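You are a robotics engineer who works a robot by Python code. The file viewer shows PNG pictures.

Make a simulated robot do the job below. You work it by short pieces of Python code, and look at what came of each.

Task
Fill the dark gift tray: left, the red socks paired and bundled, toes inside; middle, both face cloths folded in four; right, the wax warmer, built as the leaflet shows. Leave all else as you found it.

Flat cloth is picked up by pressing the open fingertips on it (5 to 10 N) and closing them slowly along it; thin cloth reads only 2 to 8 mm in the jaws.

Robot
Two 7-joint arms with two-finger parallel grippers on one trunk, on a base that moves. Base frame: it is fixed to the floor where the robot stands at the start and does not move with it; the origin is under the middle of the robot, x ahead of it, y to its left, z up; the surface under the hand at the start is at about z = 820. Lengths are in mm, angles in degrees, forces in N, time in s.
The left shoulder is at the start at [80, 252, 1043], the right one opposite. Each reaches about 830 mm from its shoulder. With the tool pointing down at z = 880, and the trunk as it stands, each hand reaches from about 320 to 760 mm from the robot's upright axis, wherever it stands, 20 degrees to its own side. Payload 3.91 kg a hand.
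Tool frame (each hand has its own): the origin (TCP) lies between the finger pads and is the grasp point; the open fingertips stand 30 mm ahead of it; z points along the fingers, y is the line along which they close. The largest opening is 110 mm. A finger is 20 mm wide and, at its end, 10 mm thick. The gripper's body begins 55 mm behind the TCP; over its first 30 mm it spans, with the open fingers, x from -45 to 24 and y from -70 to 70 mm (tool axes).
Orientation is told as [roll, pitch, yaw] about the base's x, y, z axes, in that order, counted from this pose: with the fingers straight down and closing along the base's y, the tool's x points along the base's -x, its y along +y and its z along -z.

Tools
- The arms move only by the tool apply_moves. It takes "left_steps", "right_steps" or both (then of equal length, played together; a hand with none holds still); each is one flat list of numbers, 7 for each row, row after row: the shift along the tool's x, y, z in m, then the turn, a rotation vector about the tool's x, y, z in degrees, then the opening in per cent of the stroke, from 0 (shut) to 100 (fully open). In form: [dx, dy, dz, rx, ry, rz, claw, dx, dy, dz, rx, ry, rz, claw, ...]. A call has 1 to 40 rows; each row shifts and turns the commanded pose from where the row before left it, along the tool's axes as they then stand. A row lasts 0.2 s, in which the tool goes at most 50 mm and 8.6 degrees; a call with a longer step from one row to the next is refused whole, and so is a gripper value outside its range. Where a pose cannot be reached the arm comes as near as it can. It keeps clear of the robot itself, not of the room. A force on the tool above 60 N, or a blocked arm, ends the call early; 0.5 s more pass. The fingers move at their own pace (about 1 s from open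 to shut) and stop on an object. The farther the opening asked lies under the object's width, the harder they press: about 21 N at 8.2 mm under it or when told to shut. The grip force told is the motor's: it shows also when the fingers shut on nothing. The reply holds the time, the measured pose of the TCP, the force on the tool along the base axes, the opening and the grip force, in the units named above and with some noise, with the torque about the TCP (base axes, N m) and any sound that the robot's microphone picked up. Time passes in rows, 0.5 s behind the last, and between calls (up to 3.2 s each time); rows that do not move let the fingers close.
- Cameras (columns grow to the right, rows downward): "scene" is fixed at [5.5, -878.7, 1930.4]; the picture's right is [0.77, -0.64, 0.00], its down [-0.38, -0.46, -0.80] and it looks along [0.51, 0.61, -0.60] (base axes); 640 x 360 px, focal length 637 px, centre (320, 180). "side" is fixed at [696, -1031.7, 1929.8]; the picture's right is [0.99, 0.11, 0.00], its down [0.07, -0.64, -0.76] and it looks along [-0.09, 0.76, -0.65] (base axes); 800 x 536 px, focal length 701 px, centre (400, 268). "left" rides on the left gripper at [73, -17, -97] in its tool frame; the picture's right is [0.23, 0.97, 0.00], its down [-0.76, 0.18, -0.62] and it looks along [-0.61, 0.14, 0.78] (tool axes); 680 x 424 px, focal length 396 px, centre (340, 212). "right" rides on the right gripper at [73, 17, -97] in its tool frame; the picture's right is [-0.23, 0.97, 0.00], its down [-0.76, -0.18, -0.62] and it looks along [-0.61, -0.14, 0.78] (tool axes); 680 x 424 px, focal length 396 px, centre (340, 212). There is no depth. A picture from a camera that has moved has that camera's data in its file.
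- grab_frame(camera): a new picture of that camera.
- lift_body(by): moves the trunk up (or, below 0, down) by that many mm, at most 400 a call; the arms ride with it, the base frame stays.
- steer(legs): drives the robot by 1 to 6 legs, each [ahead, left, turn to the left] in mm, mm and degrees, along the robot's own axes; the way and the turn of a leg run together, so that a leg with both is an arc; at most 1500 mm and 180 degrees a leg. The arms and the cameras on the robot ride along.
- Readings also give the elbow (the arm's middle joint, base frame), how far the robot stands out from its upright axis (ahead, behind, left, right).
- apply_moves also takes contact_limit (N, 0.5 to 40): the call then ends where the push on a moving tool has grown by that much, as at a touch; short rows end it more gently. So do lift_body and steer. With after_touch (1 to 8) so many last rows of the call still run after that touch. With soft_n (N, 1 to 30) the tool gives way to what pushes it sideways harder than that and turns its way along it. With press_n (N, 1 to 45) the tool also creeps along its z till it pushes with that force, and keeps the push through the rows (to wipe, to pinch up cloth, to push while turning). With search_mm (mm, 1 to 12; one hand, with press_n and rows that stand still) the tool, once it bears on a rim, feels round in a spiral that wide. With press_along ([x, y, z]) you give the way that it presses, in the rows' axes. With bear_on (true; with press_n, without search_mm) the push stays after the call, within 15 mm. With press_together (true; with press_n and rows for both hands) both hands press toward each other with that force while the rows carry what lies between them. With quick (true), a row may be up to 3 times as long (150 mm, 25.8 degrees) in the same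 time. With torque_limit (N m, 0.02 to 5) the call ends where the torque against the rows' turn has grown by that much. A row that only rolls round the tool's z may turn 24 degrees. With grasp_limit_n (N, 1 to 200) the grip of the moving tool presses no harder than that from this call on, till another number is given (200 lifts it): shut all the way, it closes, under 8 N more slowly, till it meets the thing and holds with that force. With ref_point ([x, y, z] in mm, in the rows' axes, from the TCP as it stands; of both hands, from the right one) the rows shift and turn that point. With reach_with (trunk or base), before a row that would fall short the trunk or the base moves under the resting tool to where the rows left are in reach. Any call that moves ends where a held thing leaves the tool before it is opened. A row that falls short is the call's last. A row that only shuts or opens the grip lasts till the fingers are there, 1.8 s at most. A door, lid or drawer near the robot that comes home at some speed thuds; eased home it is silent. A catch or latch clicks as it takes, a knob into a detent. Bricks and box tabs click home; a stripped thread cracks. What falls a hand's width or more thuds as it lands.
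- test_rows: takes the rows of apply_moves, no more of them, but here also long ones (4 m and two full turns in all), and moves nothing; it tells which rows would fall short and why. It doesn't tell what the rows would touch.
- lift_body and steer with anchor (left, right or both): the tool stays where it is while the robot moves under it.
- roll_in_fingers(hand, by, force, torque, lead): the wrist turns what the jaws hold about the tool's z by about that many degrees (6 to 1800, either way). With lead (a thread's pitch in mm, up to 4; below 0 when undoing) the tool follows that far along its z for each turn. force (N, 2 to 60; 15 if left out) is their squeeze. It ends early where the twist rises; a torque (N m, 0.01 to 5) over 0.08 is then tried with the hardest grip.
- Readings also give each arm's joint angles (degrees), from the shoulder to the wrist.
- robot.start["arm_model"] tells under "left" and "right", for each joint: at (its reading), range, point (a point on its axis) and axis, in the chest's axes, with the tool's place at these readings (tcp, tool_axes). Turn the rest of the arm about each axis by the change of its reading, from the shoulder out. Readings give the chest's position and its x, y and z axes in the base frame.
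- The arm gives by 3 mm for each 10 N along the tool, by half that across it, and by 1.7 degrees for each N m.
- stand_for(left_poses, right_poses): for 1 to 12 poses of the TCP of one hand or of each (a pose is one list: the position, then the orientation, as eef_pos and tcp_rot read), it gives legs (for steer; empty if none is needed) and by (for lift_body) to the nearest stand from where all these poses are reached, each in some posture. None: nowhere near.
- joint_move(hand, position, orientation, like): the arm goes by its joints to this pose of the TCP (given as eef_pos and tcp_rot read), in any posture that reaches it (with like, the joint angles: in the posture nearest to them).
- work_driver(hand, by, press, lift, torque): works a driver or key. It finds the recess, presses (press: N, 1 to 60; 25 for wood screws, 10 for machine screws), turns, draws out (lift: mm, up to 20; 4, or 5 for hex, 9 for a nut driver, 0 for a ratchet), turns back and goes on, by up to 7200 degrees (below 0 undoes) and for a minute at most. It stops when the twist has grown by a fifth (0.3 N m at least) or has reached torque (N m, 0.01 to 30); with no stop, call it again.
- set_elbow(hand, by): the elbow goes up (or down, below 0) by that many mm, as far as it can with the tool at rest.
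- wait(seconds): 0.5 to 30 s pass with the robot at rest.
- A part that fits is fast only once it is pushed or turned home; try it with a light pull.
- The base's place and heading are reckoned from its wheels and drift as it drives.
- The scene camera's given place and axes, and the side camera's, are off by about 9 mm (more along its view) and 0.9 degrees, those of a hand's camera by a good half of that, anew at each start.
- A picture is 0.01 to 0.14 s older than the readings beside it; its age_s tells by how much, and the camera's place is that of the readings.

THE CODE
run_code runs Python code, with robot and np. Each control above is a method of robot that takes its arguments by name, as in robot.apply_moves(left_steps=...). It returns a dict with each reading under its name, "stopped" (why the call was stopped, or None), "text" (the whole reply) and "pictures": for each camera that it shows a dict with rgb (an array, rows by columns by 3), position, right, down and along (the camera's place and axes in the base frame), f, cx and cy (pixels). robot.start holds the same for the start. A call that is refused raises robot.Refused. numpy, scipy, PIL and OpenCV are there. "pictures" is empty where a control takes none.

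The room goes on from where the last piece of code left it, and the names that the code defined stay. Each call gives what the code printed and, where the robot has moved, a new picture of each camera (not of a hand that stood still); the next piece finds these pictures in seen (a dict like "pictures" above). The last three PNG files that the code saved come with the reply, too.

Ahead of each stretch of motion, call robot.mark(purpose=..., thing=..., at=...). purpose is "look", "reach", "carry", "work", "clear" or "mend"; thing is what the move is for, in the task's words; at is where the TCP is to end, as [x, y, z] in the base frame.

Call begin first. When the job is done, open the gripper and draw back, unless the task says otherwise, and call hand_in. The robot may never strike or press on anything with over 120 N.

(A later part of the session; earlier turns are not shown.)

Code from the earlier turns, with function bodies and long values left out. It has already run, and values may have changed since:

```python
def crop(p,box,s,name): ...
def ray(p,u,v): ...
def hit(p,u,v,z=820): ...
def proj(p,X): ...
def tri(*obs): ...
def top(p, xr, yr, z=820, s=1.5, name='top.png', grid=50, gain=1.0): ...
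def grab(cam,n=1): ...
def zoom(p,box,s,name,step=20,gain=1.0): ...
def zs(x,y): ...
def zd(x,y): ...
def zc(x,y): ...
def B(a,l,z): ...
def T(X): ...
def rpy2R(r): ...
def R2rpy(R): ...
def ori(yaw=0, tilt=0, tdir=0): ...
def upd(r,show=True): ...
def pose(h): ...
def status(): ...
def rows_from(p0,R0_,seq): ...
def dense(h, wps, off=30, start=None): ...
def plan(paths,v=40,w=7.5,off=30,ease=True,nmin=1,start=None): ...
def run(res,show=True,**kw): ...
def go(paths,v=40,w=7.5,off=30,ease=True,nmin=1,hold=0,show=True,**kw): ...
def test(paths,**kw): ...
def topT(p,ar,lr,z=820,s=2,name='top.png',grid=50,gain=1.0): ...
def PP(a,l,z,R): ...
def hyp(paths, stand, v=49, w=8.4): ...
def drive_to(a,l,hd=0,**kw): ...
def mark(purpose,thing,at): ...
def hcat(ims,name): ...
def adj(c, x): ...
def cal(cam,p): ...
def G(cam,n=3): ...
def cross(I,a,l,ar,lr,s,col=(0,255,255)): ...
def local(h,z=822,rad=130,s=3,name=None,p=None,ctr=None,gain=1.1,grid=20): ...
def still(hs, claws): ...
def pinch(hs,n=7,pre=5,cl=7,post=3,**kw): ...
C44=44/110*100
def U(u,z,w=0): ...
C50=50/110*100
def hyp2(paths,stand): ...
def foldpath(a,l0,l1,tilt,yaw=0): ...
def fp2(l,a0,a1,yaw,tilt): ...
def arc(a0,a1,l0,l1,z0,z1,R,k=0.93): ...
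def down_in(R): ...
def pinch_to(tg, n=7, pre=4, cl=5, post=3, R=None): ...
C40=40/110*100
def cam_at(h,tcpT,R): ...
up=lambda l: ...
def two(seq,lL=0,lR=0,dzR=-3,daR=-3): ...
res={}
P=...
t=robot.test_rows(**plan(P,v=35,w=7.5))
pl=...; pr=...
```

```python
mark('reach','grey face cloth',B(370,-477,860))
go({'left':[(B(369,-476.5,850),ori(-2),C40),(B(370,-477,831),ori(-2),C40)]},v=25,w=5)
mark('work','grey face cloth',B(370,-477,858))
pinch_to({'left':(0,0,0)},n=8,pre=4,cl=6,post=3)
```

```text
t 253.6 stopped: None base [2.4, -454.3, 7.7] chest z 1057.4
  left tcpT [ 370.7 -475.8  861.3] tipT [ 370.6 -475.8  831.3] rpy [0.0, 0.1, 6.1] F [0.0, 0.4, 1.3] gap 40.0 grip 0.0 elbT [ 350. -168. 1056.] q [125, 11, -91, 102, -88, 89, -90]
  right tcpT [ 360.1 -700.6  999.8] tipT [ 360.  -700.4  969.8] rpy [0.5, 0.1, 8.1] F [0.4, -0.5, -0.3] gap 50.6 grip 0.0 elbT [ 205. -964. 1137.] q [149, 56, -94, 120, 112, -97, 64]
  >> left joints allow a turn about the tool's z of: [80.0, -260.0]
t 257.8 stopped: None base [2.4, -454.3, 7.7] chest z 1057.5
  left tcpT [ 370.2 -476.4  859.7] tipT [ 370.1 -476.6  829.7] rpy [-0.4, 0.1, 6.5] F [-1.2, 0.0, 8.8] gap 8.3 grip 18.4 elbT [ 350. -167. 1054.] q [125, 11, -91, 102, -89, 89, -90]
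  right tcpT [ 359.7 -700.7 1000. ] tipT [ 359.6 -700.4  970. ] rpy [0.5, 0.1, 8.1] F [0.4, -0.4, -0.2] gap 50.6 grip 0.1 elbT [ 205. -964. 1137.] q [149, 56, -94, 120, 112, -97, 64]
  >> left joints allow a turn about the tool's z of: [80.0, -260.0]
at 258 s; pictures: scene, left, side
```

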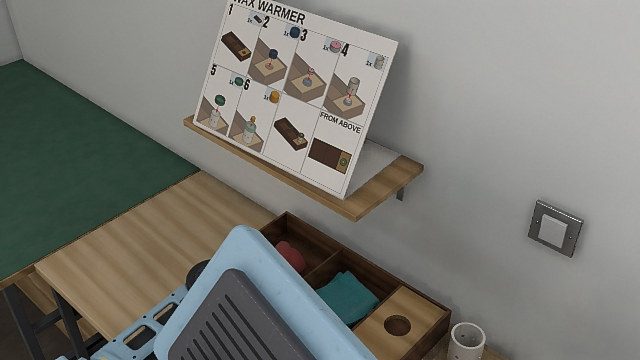

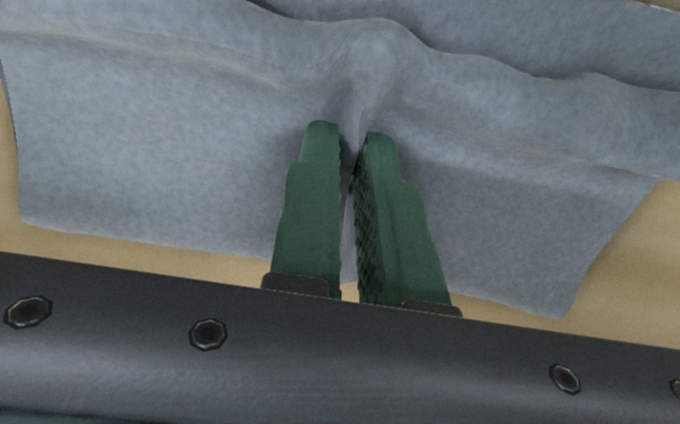

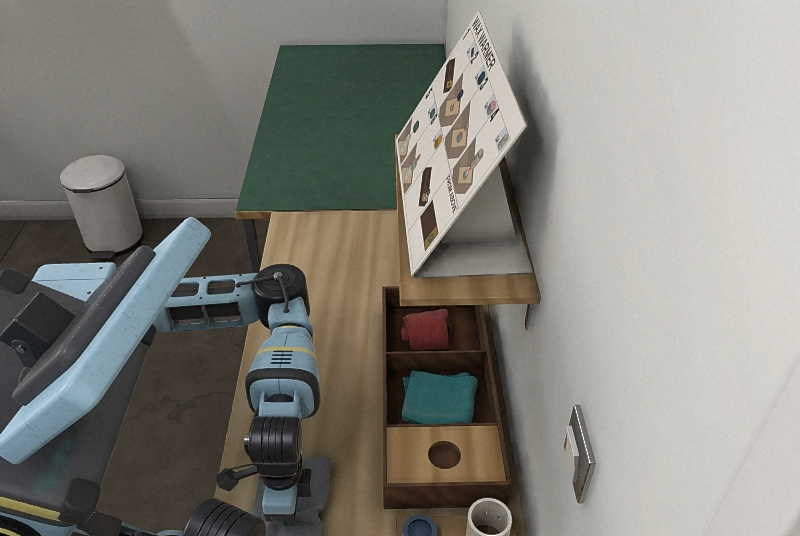

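```python
mark('work','grey face cloth',B(372,-477,930))
go({'left':[(B(371,-477,900),ori(-2),0)]},v=20,w=5)
pl=G('left',4);ps=G('side',4)
hcat([zoom(pl,(0,0,680,330),1.6,None,step=0,gain=1.2),zoom(ps,(230,420,350,536),4.5,None,step=0,gain=1.4)],'a.png')
```

```text
t 259.5 stopped: None base [2.4, -454.3, 7.7] chest z 1057.4
  left tcpT [ 371.1 -477.8  926.3] tipT [ 371.1 -477.5  896.3] rpy [0.5, 0.1, 6.0] F [0.1, 0.5, -0.8] gap 7.7 grip 17.2 elbT [ 347. -173. 1090.] q [130, 10, -86, 100, -82, 95, -91]
  right tcpT [ 360.2 -700.6  999.8] tipT [ 360.1 -700.4  969.8] rpy [0.5, 0.1, 8.1] F [0.3, -0.2, -0.2] gap 50.6 grip 0.2 elbT [ 205. -964. 1137.] q [149, 56, -94, 120, 112, -97, 64]
  >> left joints allow a turn about the tool's z of: [80.0, -280.0]
at 260 s; pictures: scene, left, side, a.png
```

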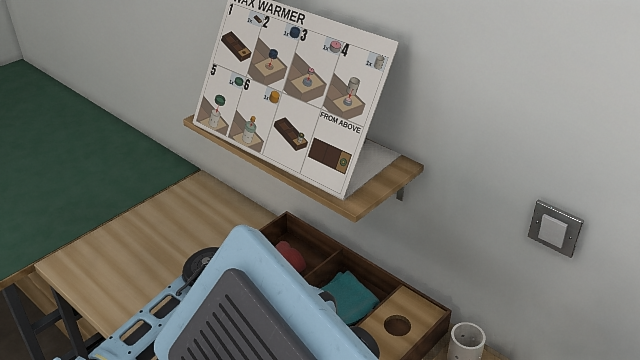

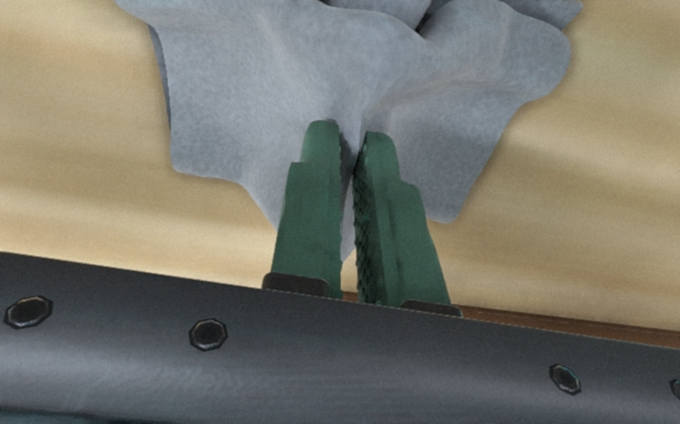

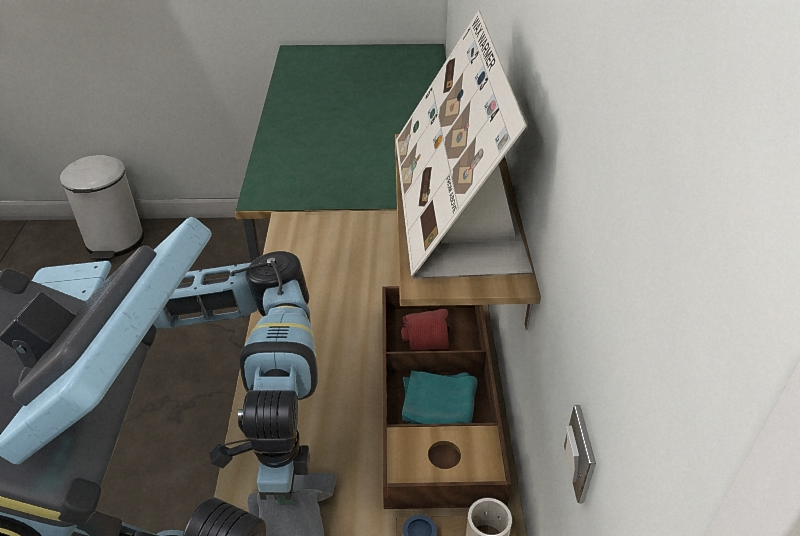

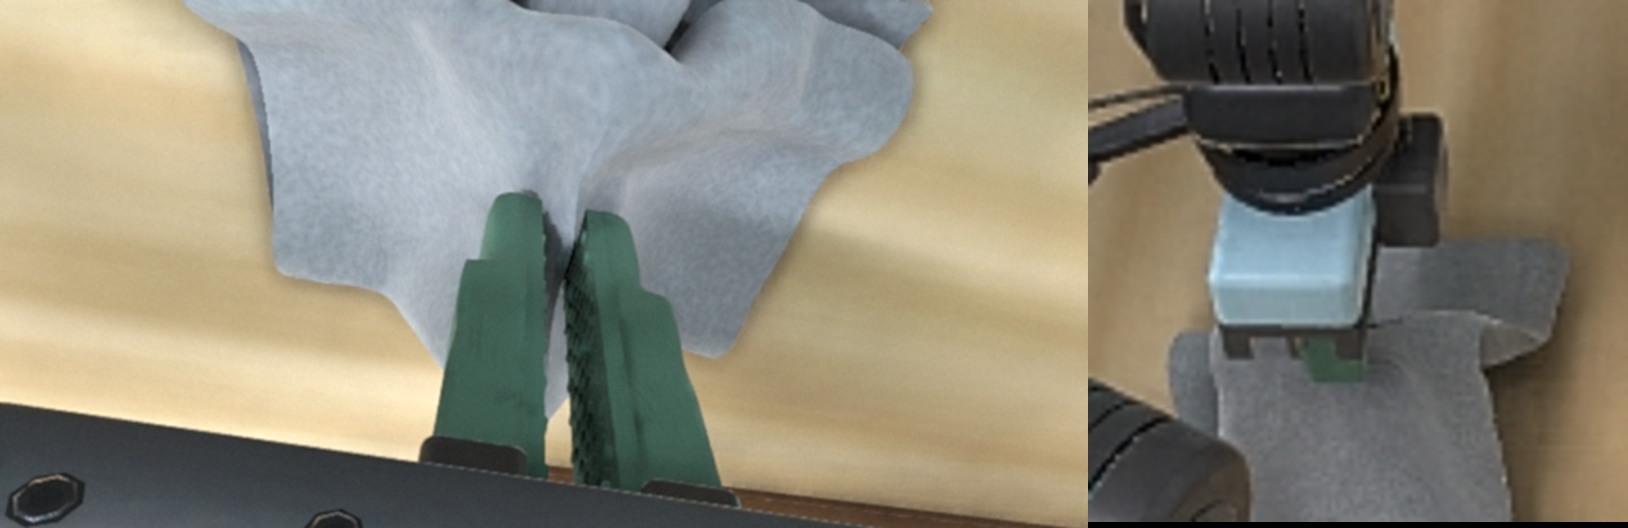

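```python
mark('carry','grey face cloth',B(385,-460,1015))
P={'left':[(B(372,-477,950),ori(-2),0),(B(374,-476,978),ori(8),0),(B(385,-460,985),ori(50),0),(B(395,-440,985),ori(90),0)]}
t=robot.test_rows(**plan(P,v=22,w=6));print(t['text'])
go(P,v=22,w=6)
pl=G('left',4);ps=G('side',4);pr=G('right',4)
hcat([zoom(pl,(100,0,600,330),1.8,None,step=0,gain=1.2),zoom(ps,(230,380,400,536),4,None,step=0,gain=1.4)],'a.png')
zoom(pr,(340,0,680,330),2.5,'b.png',step=0,gain=1.4)
```

```text
every row is in reach
t 263.8 stopped: None base [2.4, -454.3, 7.7] chest z 1057.6
  left tcpT [ 394.7 -440.4 1016. ] tipT [ 394.9 -440.4  986. ] rpy [-0.2, -0.1, 97.7] F [-0.2, -0.1, -0.5] gap 7.4 grip 16.8 elbT [ 324. -143. 1166.] q [144, 15, -88, 96, -69, 96, -8]
  right tcpT [ 360.1 -700.7  999.8] tipT [ 360.  -700.5  969.8] rpy [0.5, 0.1, 8.1] F [0.2, -0.3, -0.3] gap 50.6 grip 0.0 elbT [ 205. -964. 1137.] q [149, 56, -94, 120, 112, -97, 64]
  >> left joints allow a turn about the tool's z of: [160.0, -190.0]
at 265 s; pictures: scene, left, side, a.png, b.png
```

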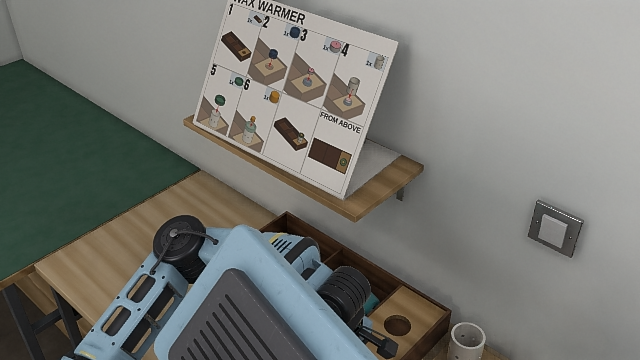

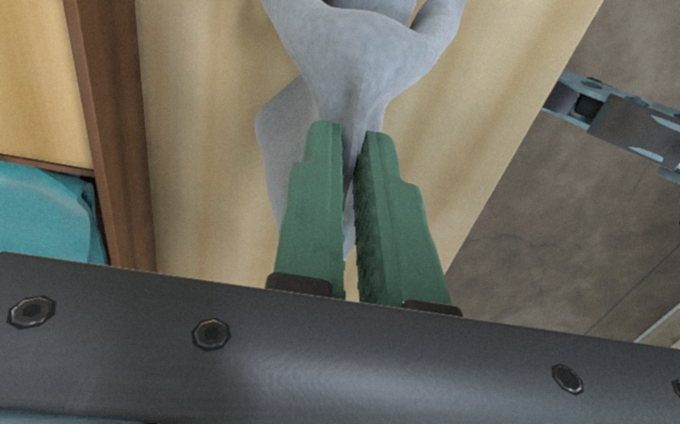

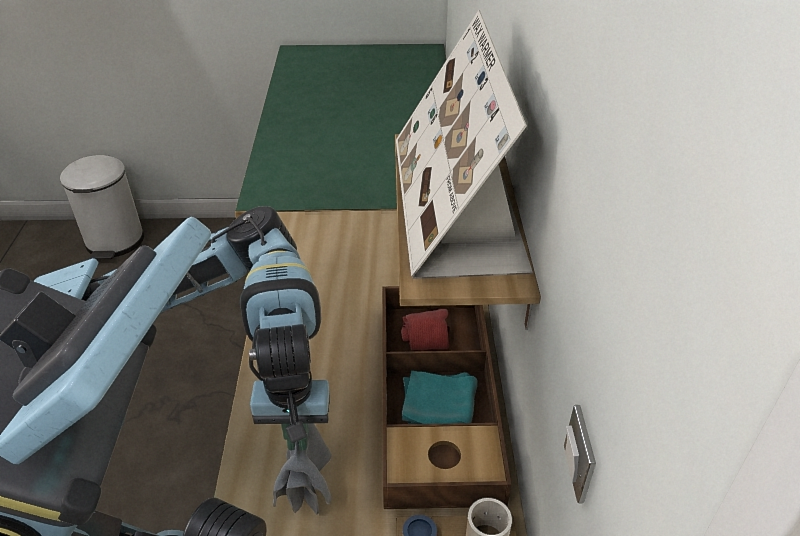

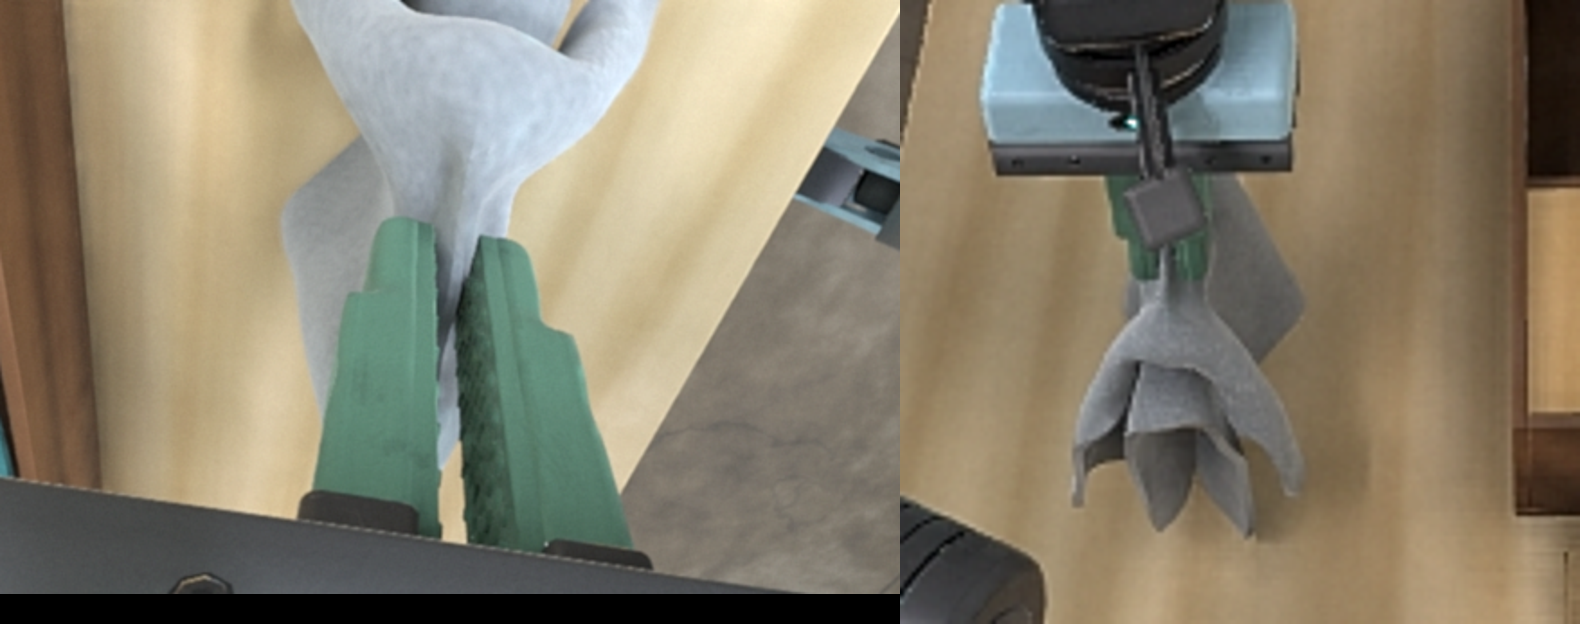

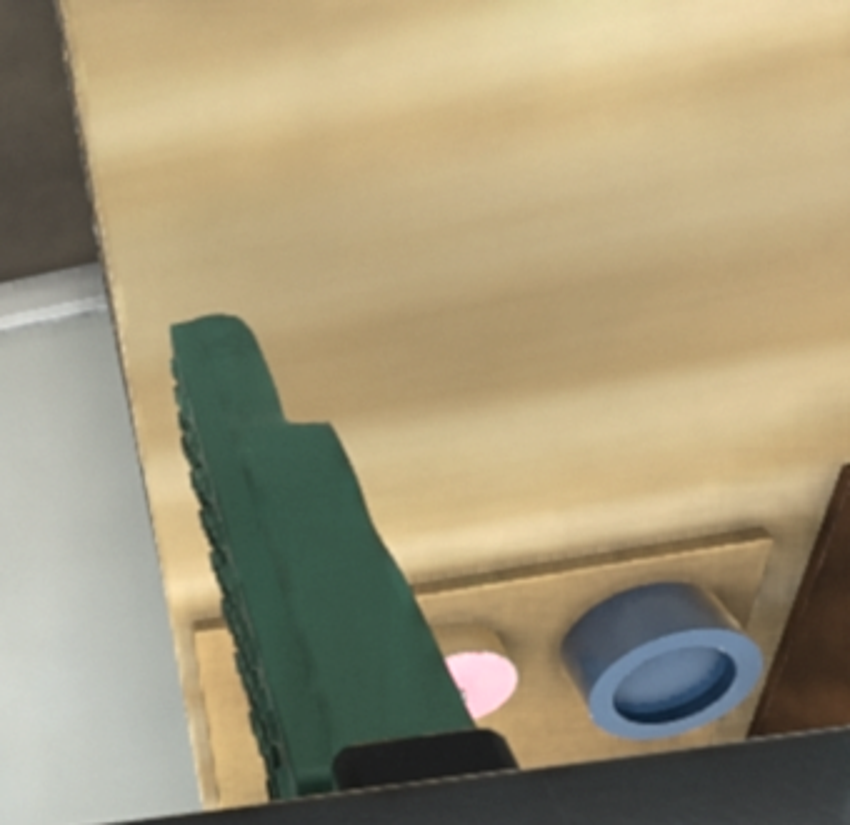

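```python
ps=G('side',10)
zoom(ps,(255,410,345,525),9,'a.png',step=0,gain=1.6)
topT(ps,(500,760),(-460,-100),z=842,s=3.5,name='b.png',grid=20,gain=1.5)
LAY=[(497,969,15),(508,938,18),(548,917,23),(605,903,28),(645,893,19),(674,876,9),(688,860,2)]
def layp(l,dz=0): return [(B(a,l,z+dz),ori(90,t,0),0) for a,z,t in LAY]
hyp2({'left':layp(-237,4)},(20,-360,0))
for v in ['gparts','TH']: print(v, type(globals()[v]))
```

```text
(20, -360, 0) every row is in reach
gparts <class 'dict'>
TH <class 'float'>
at 265 s; pictures: scene, side, a.png, b.png
```

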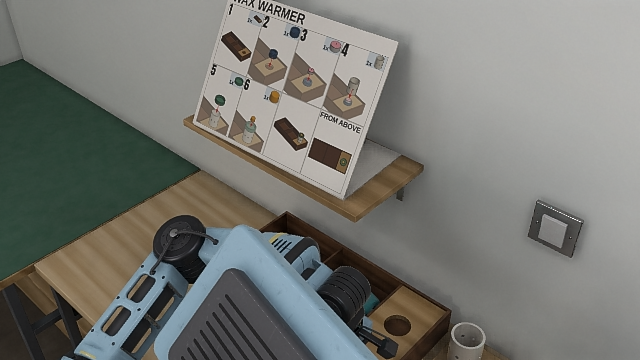

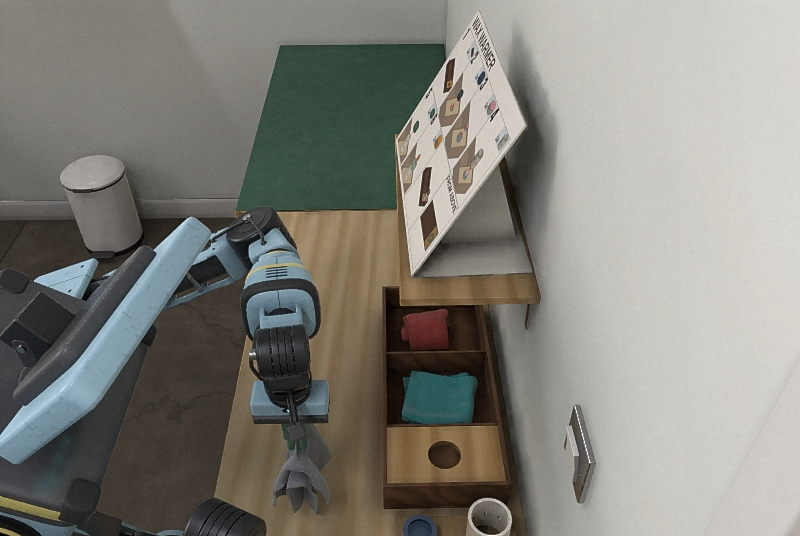

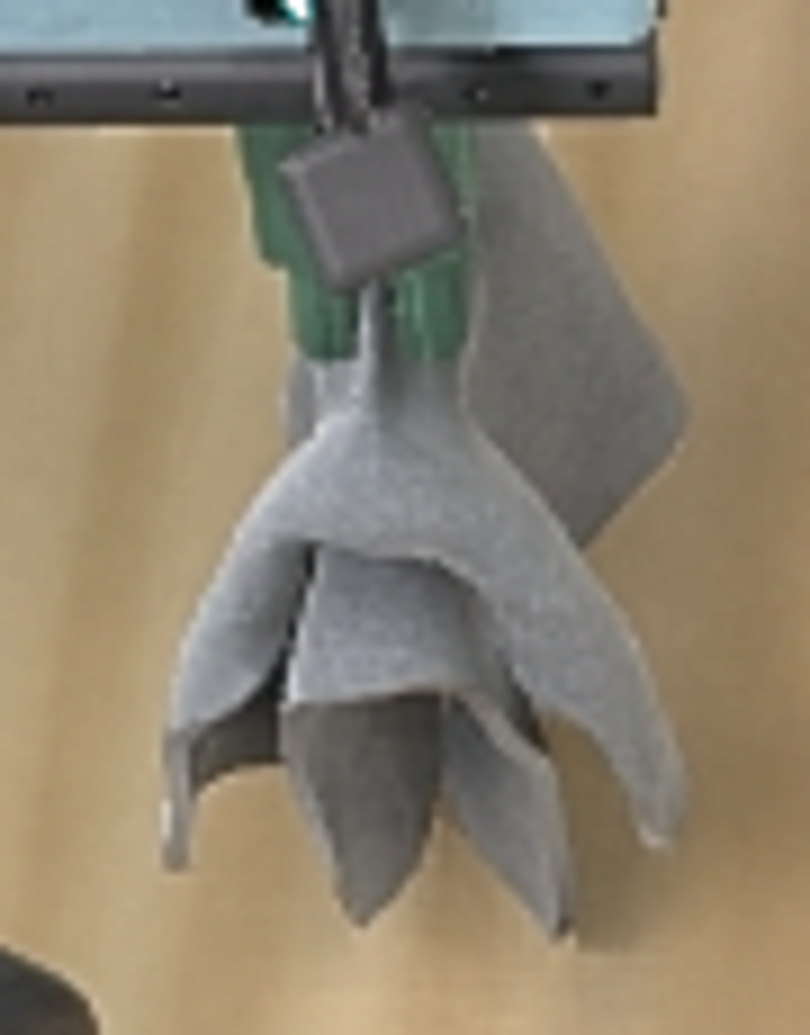

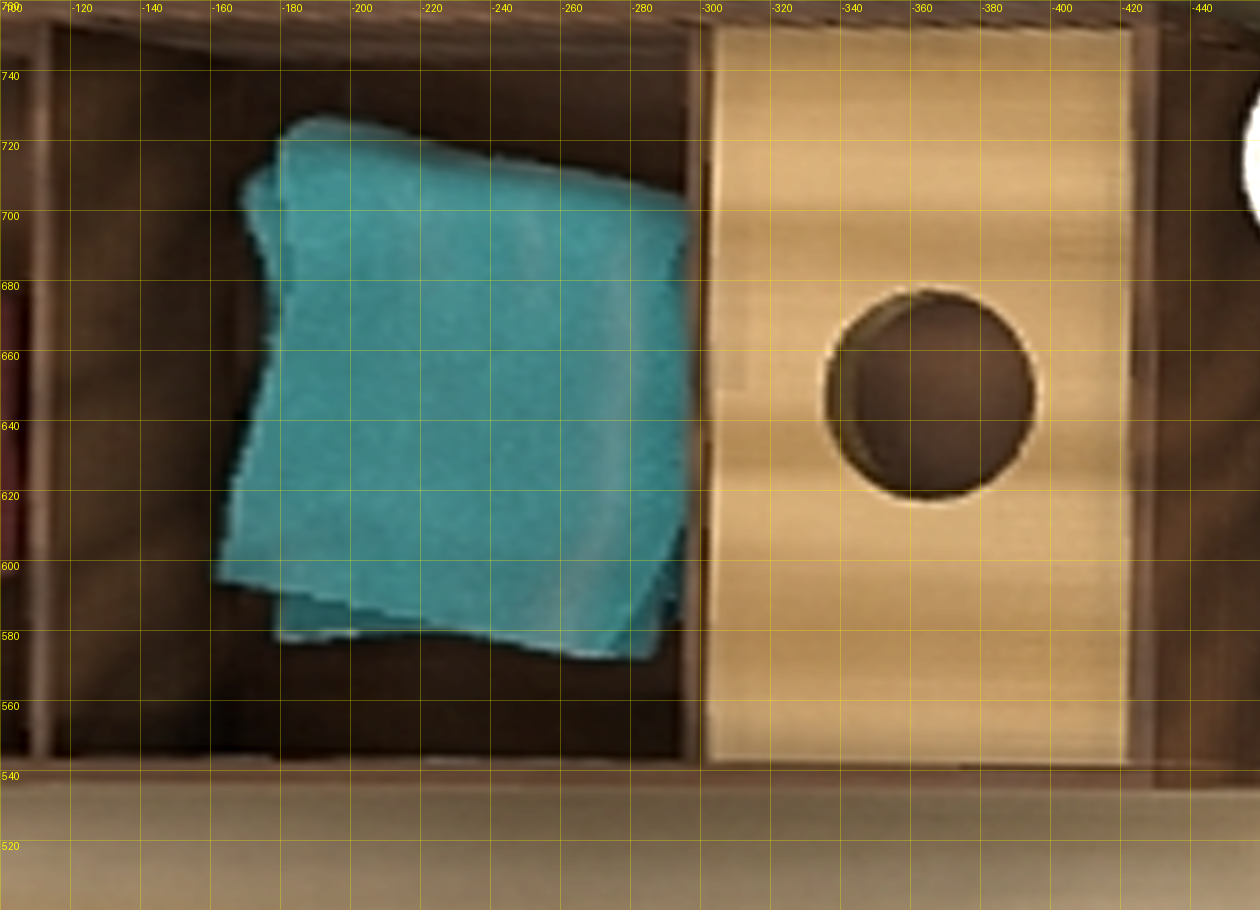

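```python
mark('carry','grey face cloth',B(478,-233,1005))
go({'left':[(B(397,-324,977),ori(90,10,0),0)]},v=28,w=5)
drive_to(20,-360,0)
pl=G('left',4);pr=G('right',4);ps=G('side',4)
topT(pl,(480,760),(-440,-100),z=893,s=3.5,name='a.png',grid=20,gain=1.3)
zoom(ps,(280,330,540,536),4.5,'b.png',step=0,gain=1.5)
```

```text
t 266.4 stopped: None base [2.4, -454.3, 7.7] chest z 1057.2
  left tcpT [ 391.5 -323.5 1005.4] tipT [ 396.6 -323.6  975.8] rpy [-9.9, 0.1, 98.3] F [0.1, -0.2, -0.6] gap 7.0 grip 16.0 elbT [ 282.  -26. 1154.] q [145, 36, -89, 116, -77, 93, -10]
  right tcpT [ 360.1 -700.6  999.8] tipT [ 360.  -700.4  969.8] rpy [0.5, 0.1, 8.1] F [0.0, -0.2, -0.1] gap 50.6 grip 0.0 elbT [ 205. -964. 1137.] q [149, 56, -94, 120, 112, -97, 64]
  >> left joints allow a turn about the tool's z of: [160.0, -190.0]
leg [80.6 90.4  0.3]
t 268.5 stopped: None base [67.1, -355.3, 8.0] chest z 1057.1
  left tcpT [ 469.9 -232.4 1005.5] tipT [ 475.  -232.3  975.9] rpy [-9.8, 0.0, 98.6] F [0.0, -0.2, -0.6] gap 7.0 grip 16.0 elbT [ 359.   64. 1155.] q [145, 36, -89, 116, -77, 93, -10]
  right tcpT [ 440.8 -609.9  999.8] tipT [ 440.8 -609.6  969.8] rpy [0.5, 0.1, 8.5] F [0.2, -0.4, -0.1] gap 50.6 grip 0.1 elbT [ 287. -873. 1137.] q [149, 56, -94, 120, 112, -98, 64]
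at 271 s; pictures: scene, right, left, side, a.png, b.png
```

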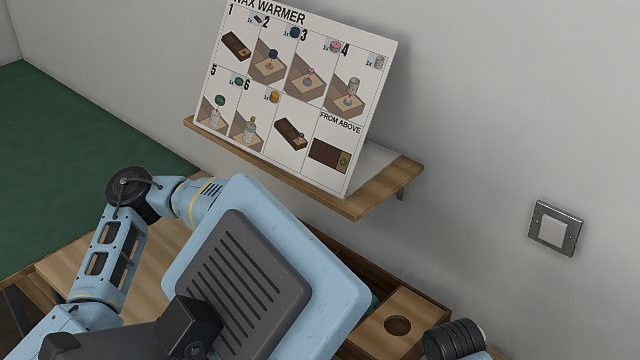

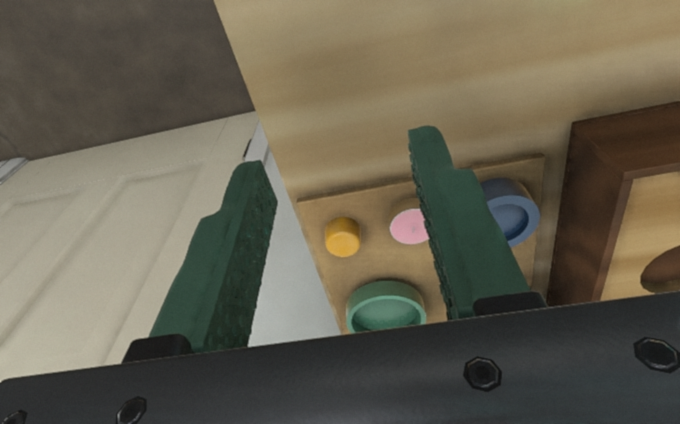

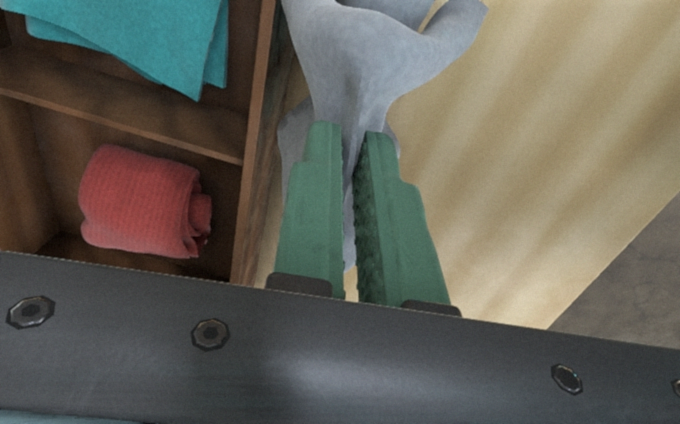

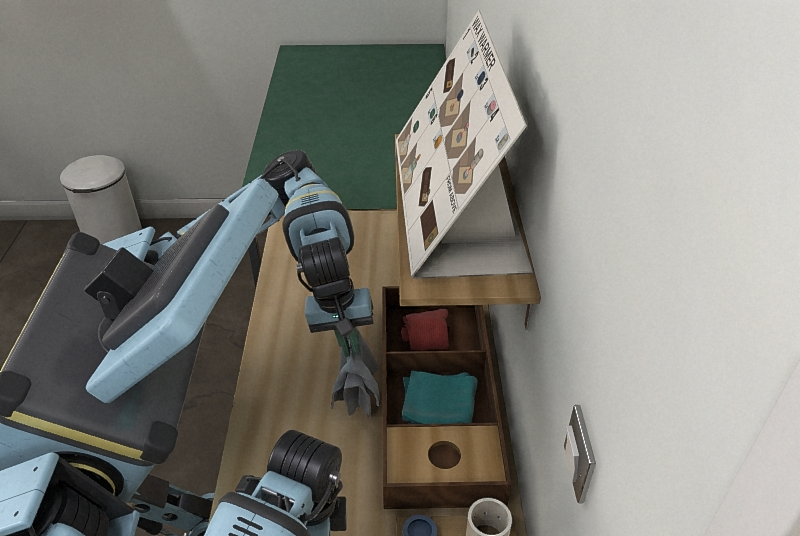

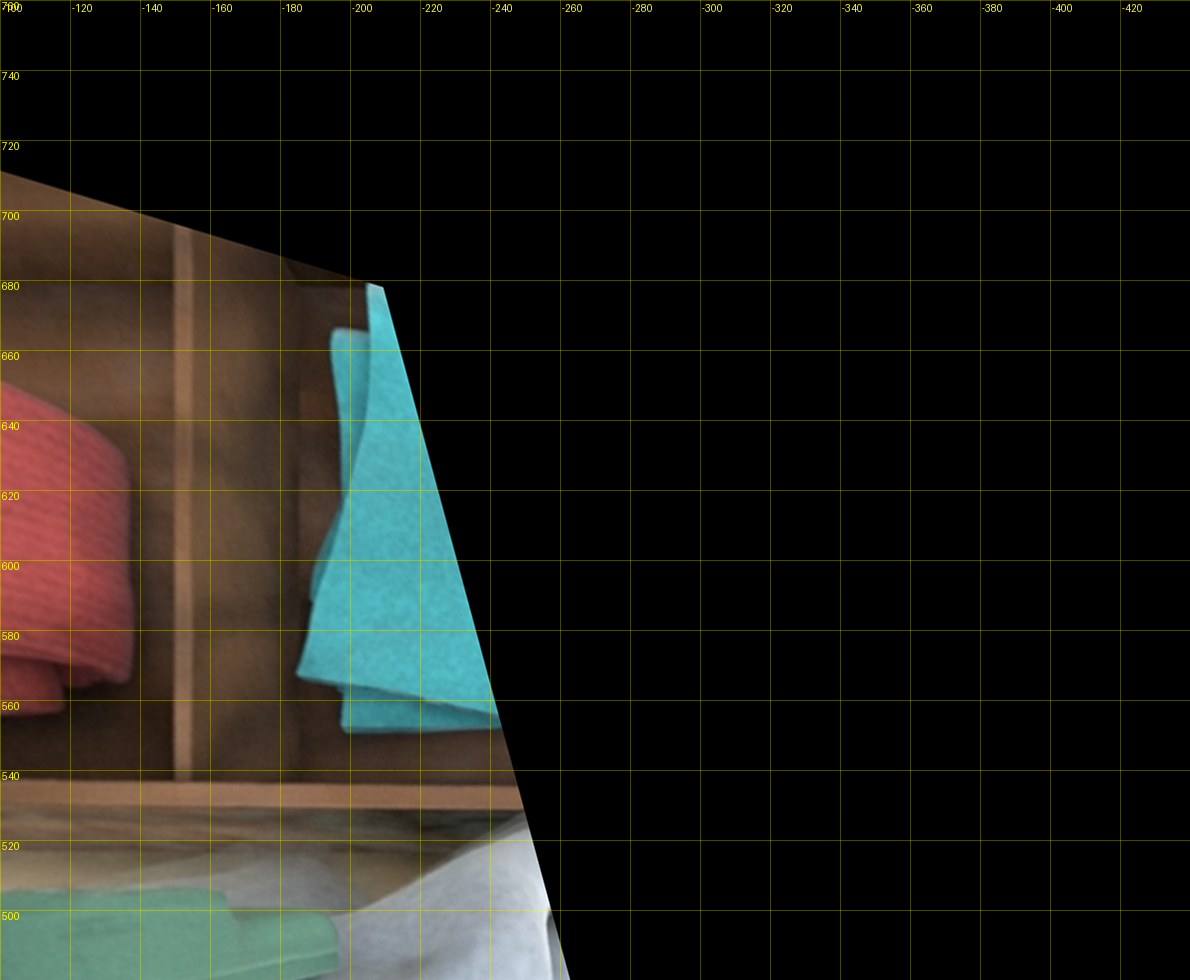

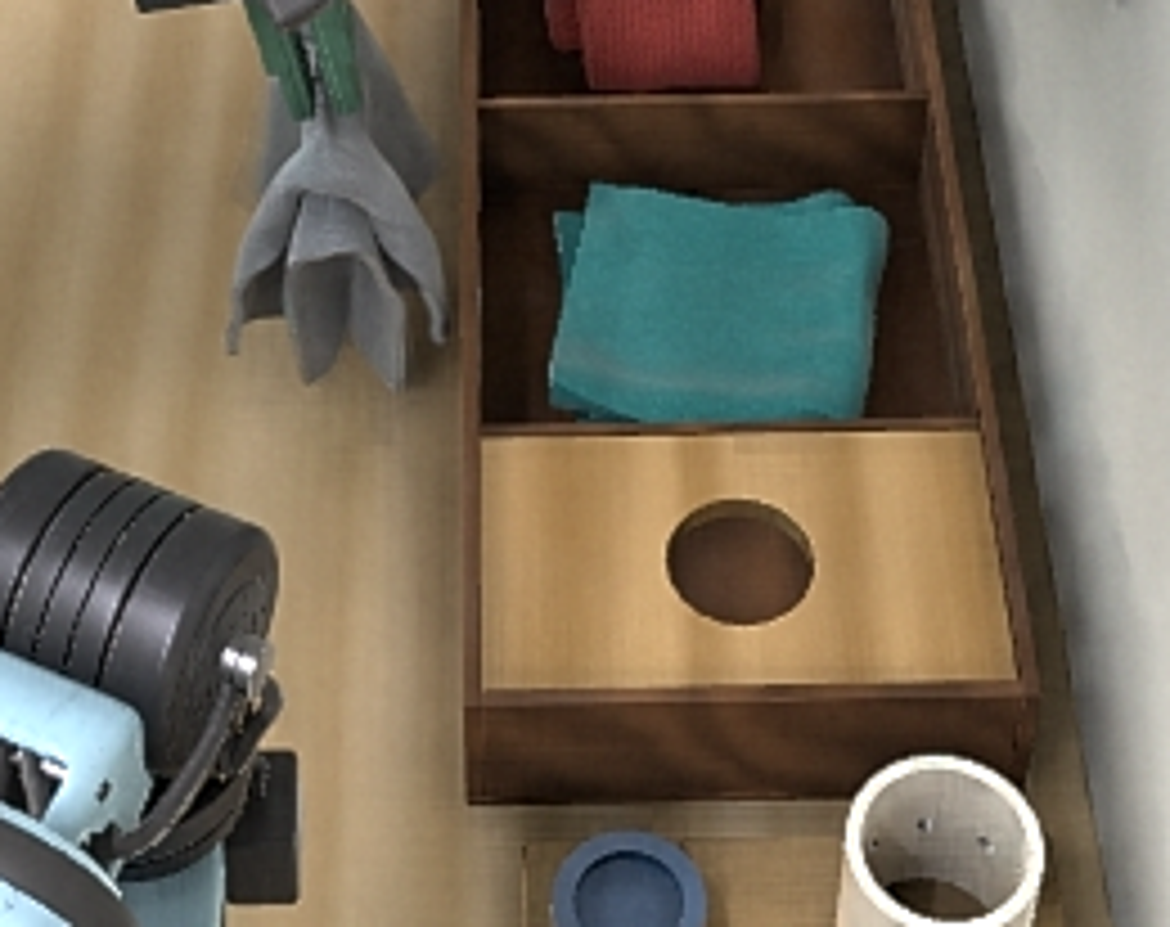

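```python
LAY=[(497,968,15),(510,941,18),(548,921,23),(605,907,28)]
mark('carry','grey face cloth',B(685,-235,897))
go({'left':layp(-235)},v=18,w=5)
pl=G('left',4);ps=G('side',6)
zoom(ps,(320,320,500,460),7,'b.png',step=0,gain=1.5)
zoom(pl,(100,0,680,330),2,'a.png',step=0,gain=1.2)
```

```text
t 273.3 stopped: None base [67.2, -355.2, 8.0] chest z 1056.7
  left tcpT [ 590.7 -234.5  933.3] tipT [ 604.8 -234.5  906.8] rpy [-27.9, 0.0, 98.0] F [-0.3, -0.2, -0.7] gap 6.7 grip 15.3 elbT [ 382.   49. 1110.] q [137, 34, -97, 107, -106, 80, -14]
  right tcpT [ 441.2 -609.5  999.8] tipT [ 441.1 -609.3  969.8] rpy [0.5, 0.1, 8.5] F [0.0, -0.2, -0.1] gap 50.6 grip 0.0 elbT [ 287. -873. 1137.] q [149, 56, -94, 120, 112, -98, 64]
  >> left joints allow a turn about the tool's z of: [160.0, -190.0]
at 274 s; pictures: scene, left, side, b.png, a.png
```

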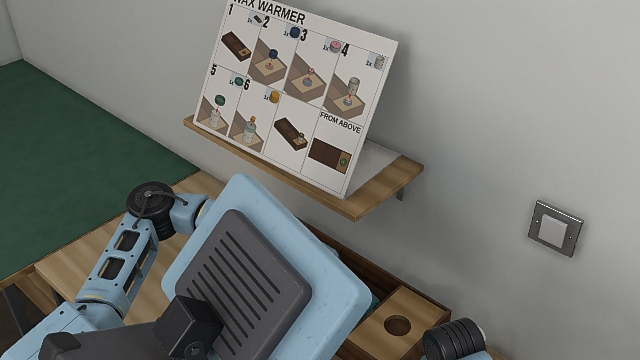

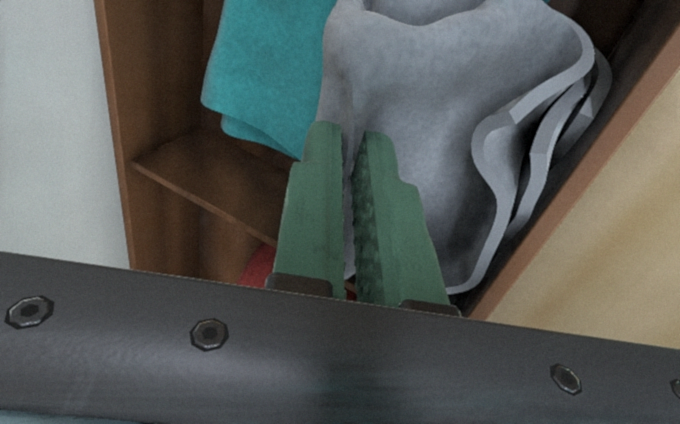

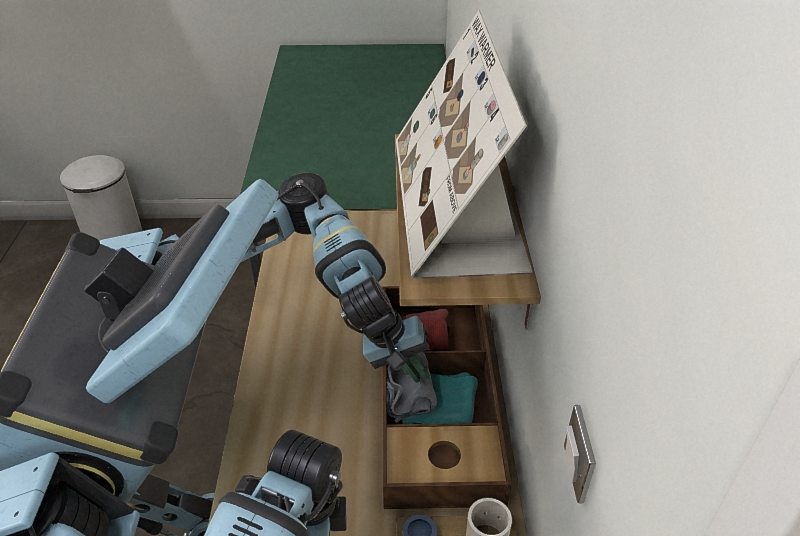

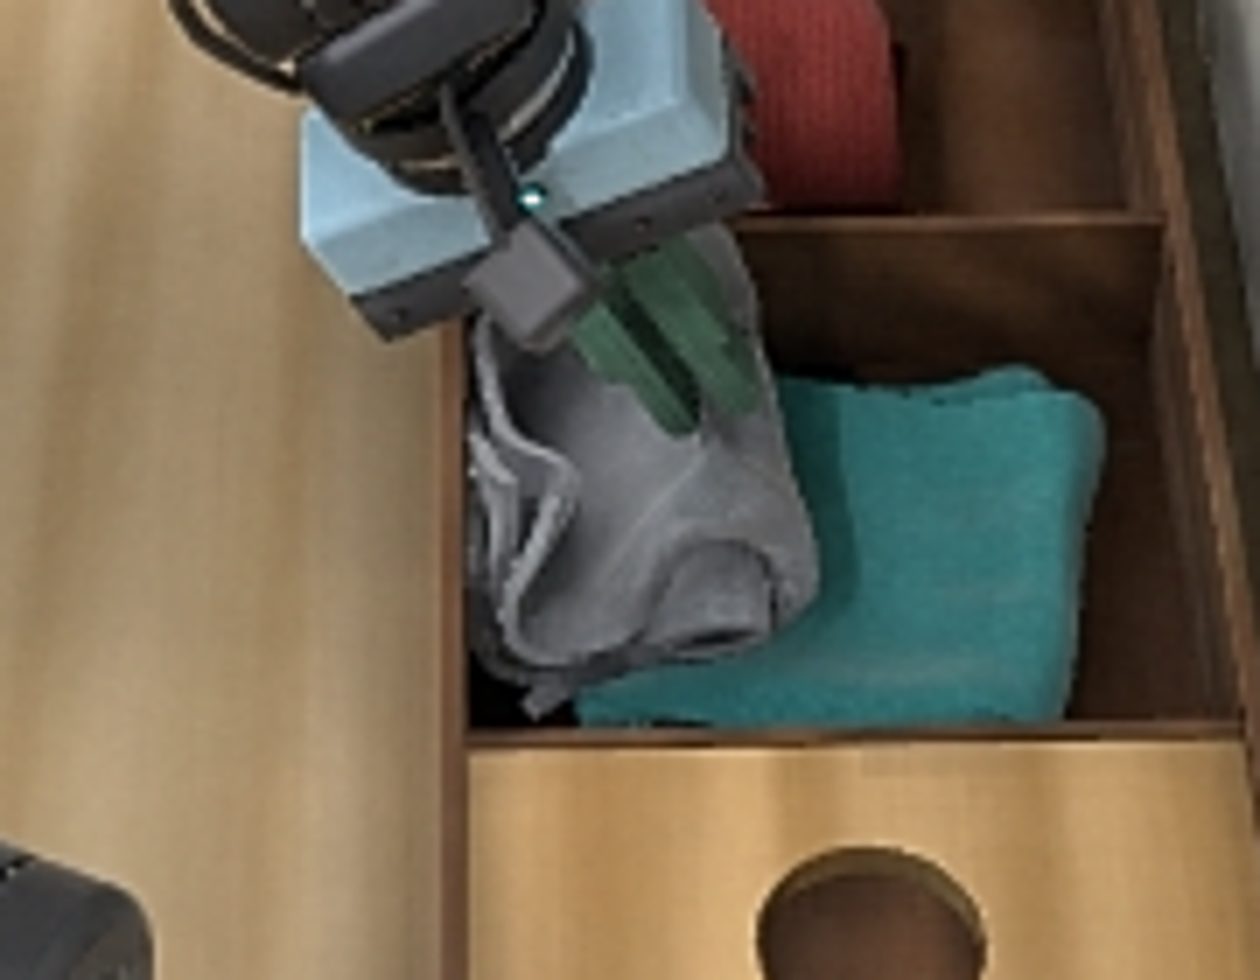

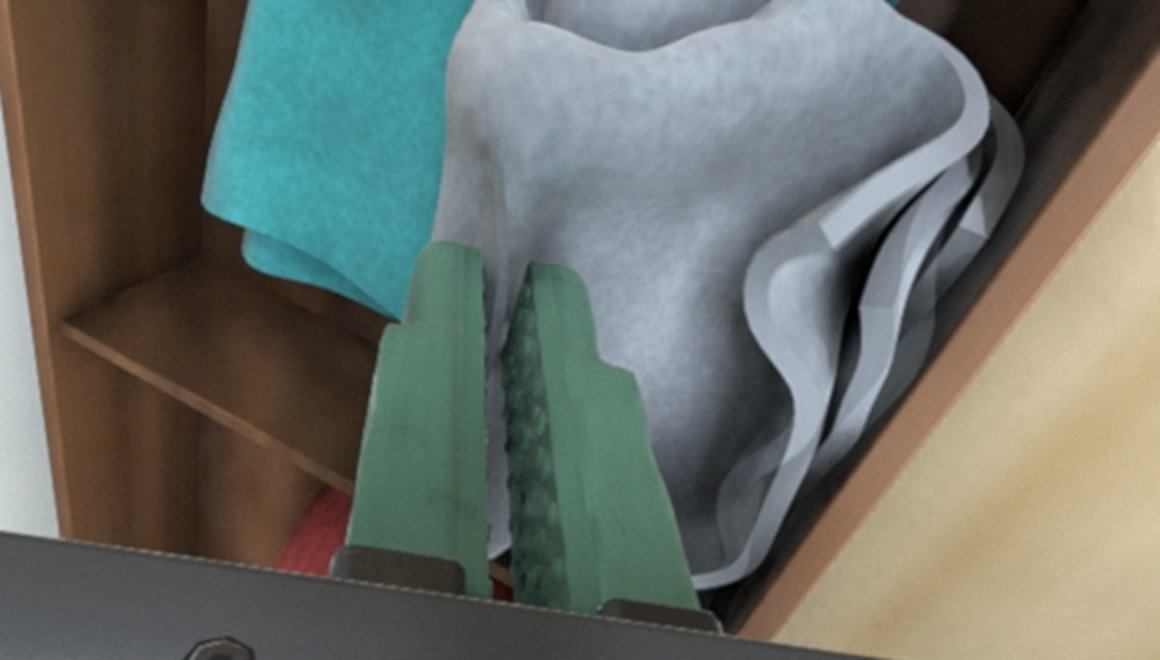

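```python
LAY=[(645,897,19),(674,883,9),(688,868,2)]
go({'left':layp(-235)},v=15,w=5)
pl=G('left',4);ps=G('side',6)
zoom(ps,(340,320,520,460),7,'b.png',step=0,gain=1.5)
zoom(pl,(100,0,680,330),2,'a.png',step=0,gain=1.2)
```

```text
t 275.9 stopped: None base [67.2, -355.2, 8.0] chest z 1056.7
  left tcpT [ 687.3 -235.5  898.9] tipT [ 688.5 -235.6  868.9] rpy [-2.2, 0.1, 98.0] F [-0.5, 0.1, 0.5] gap 6.4 grip 15.0 elbT [ 425.  -62. 1078.] q [129, 13, -94, 53, -85, 90, -50]
  right tcpT [ 441.1 -609.5  999.8] tipT [ 441.  -609.3  969.8] rpy [0.5, 0.1, 8.5] F [0.0, -0.3, -0.1] gap 50.6 grip 0.0 elbT [ 287. -873. 1137.] q [149, 56, -94, 120, 112, -98, 64]
  >> left joints allow a turn about the tool's z of: [120.0, -220.0]
at 276 s; pictures: scene, left, side, b.png, a.png
```

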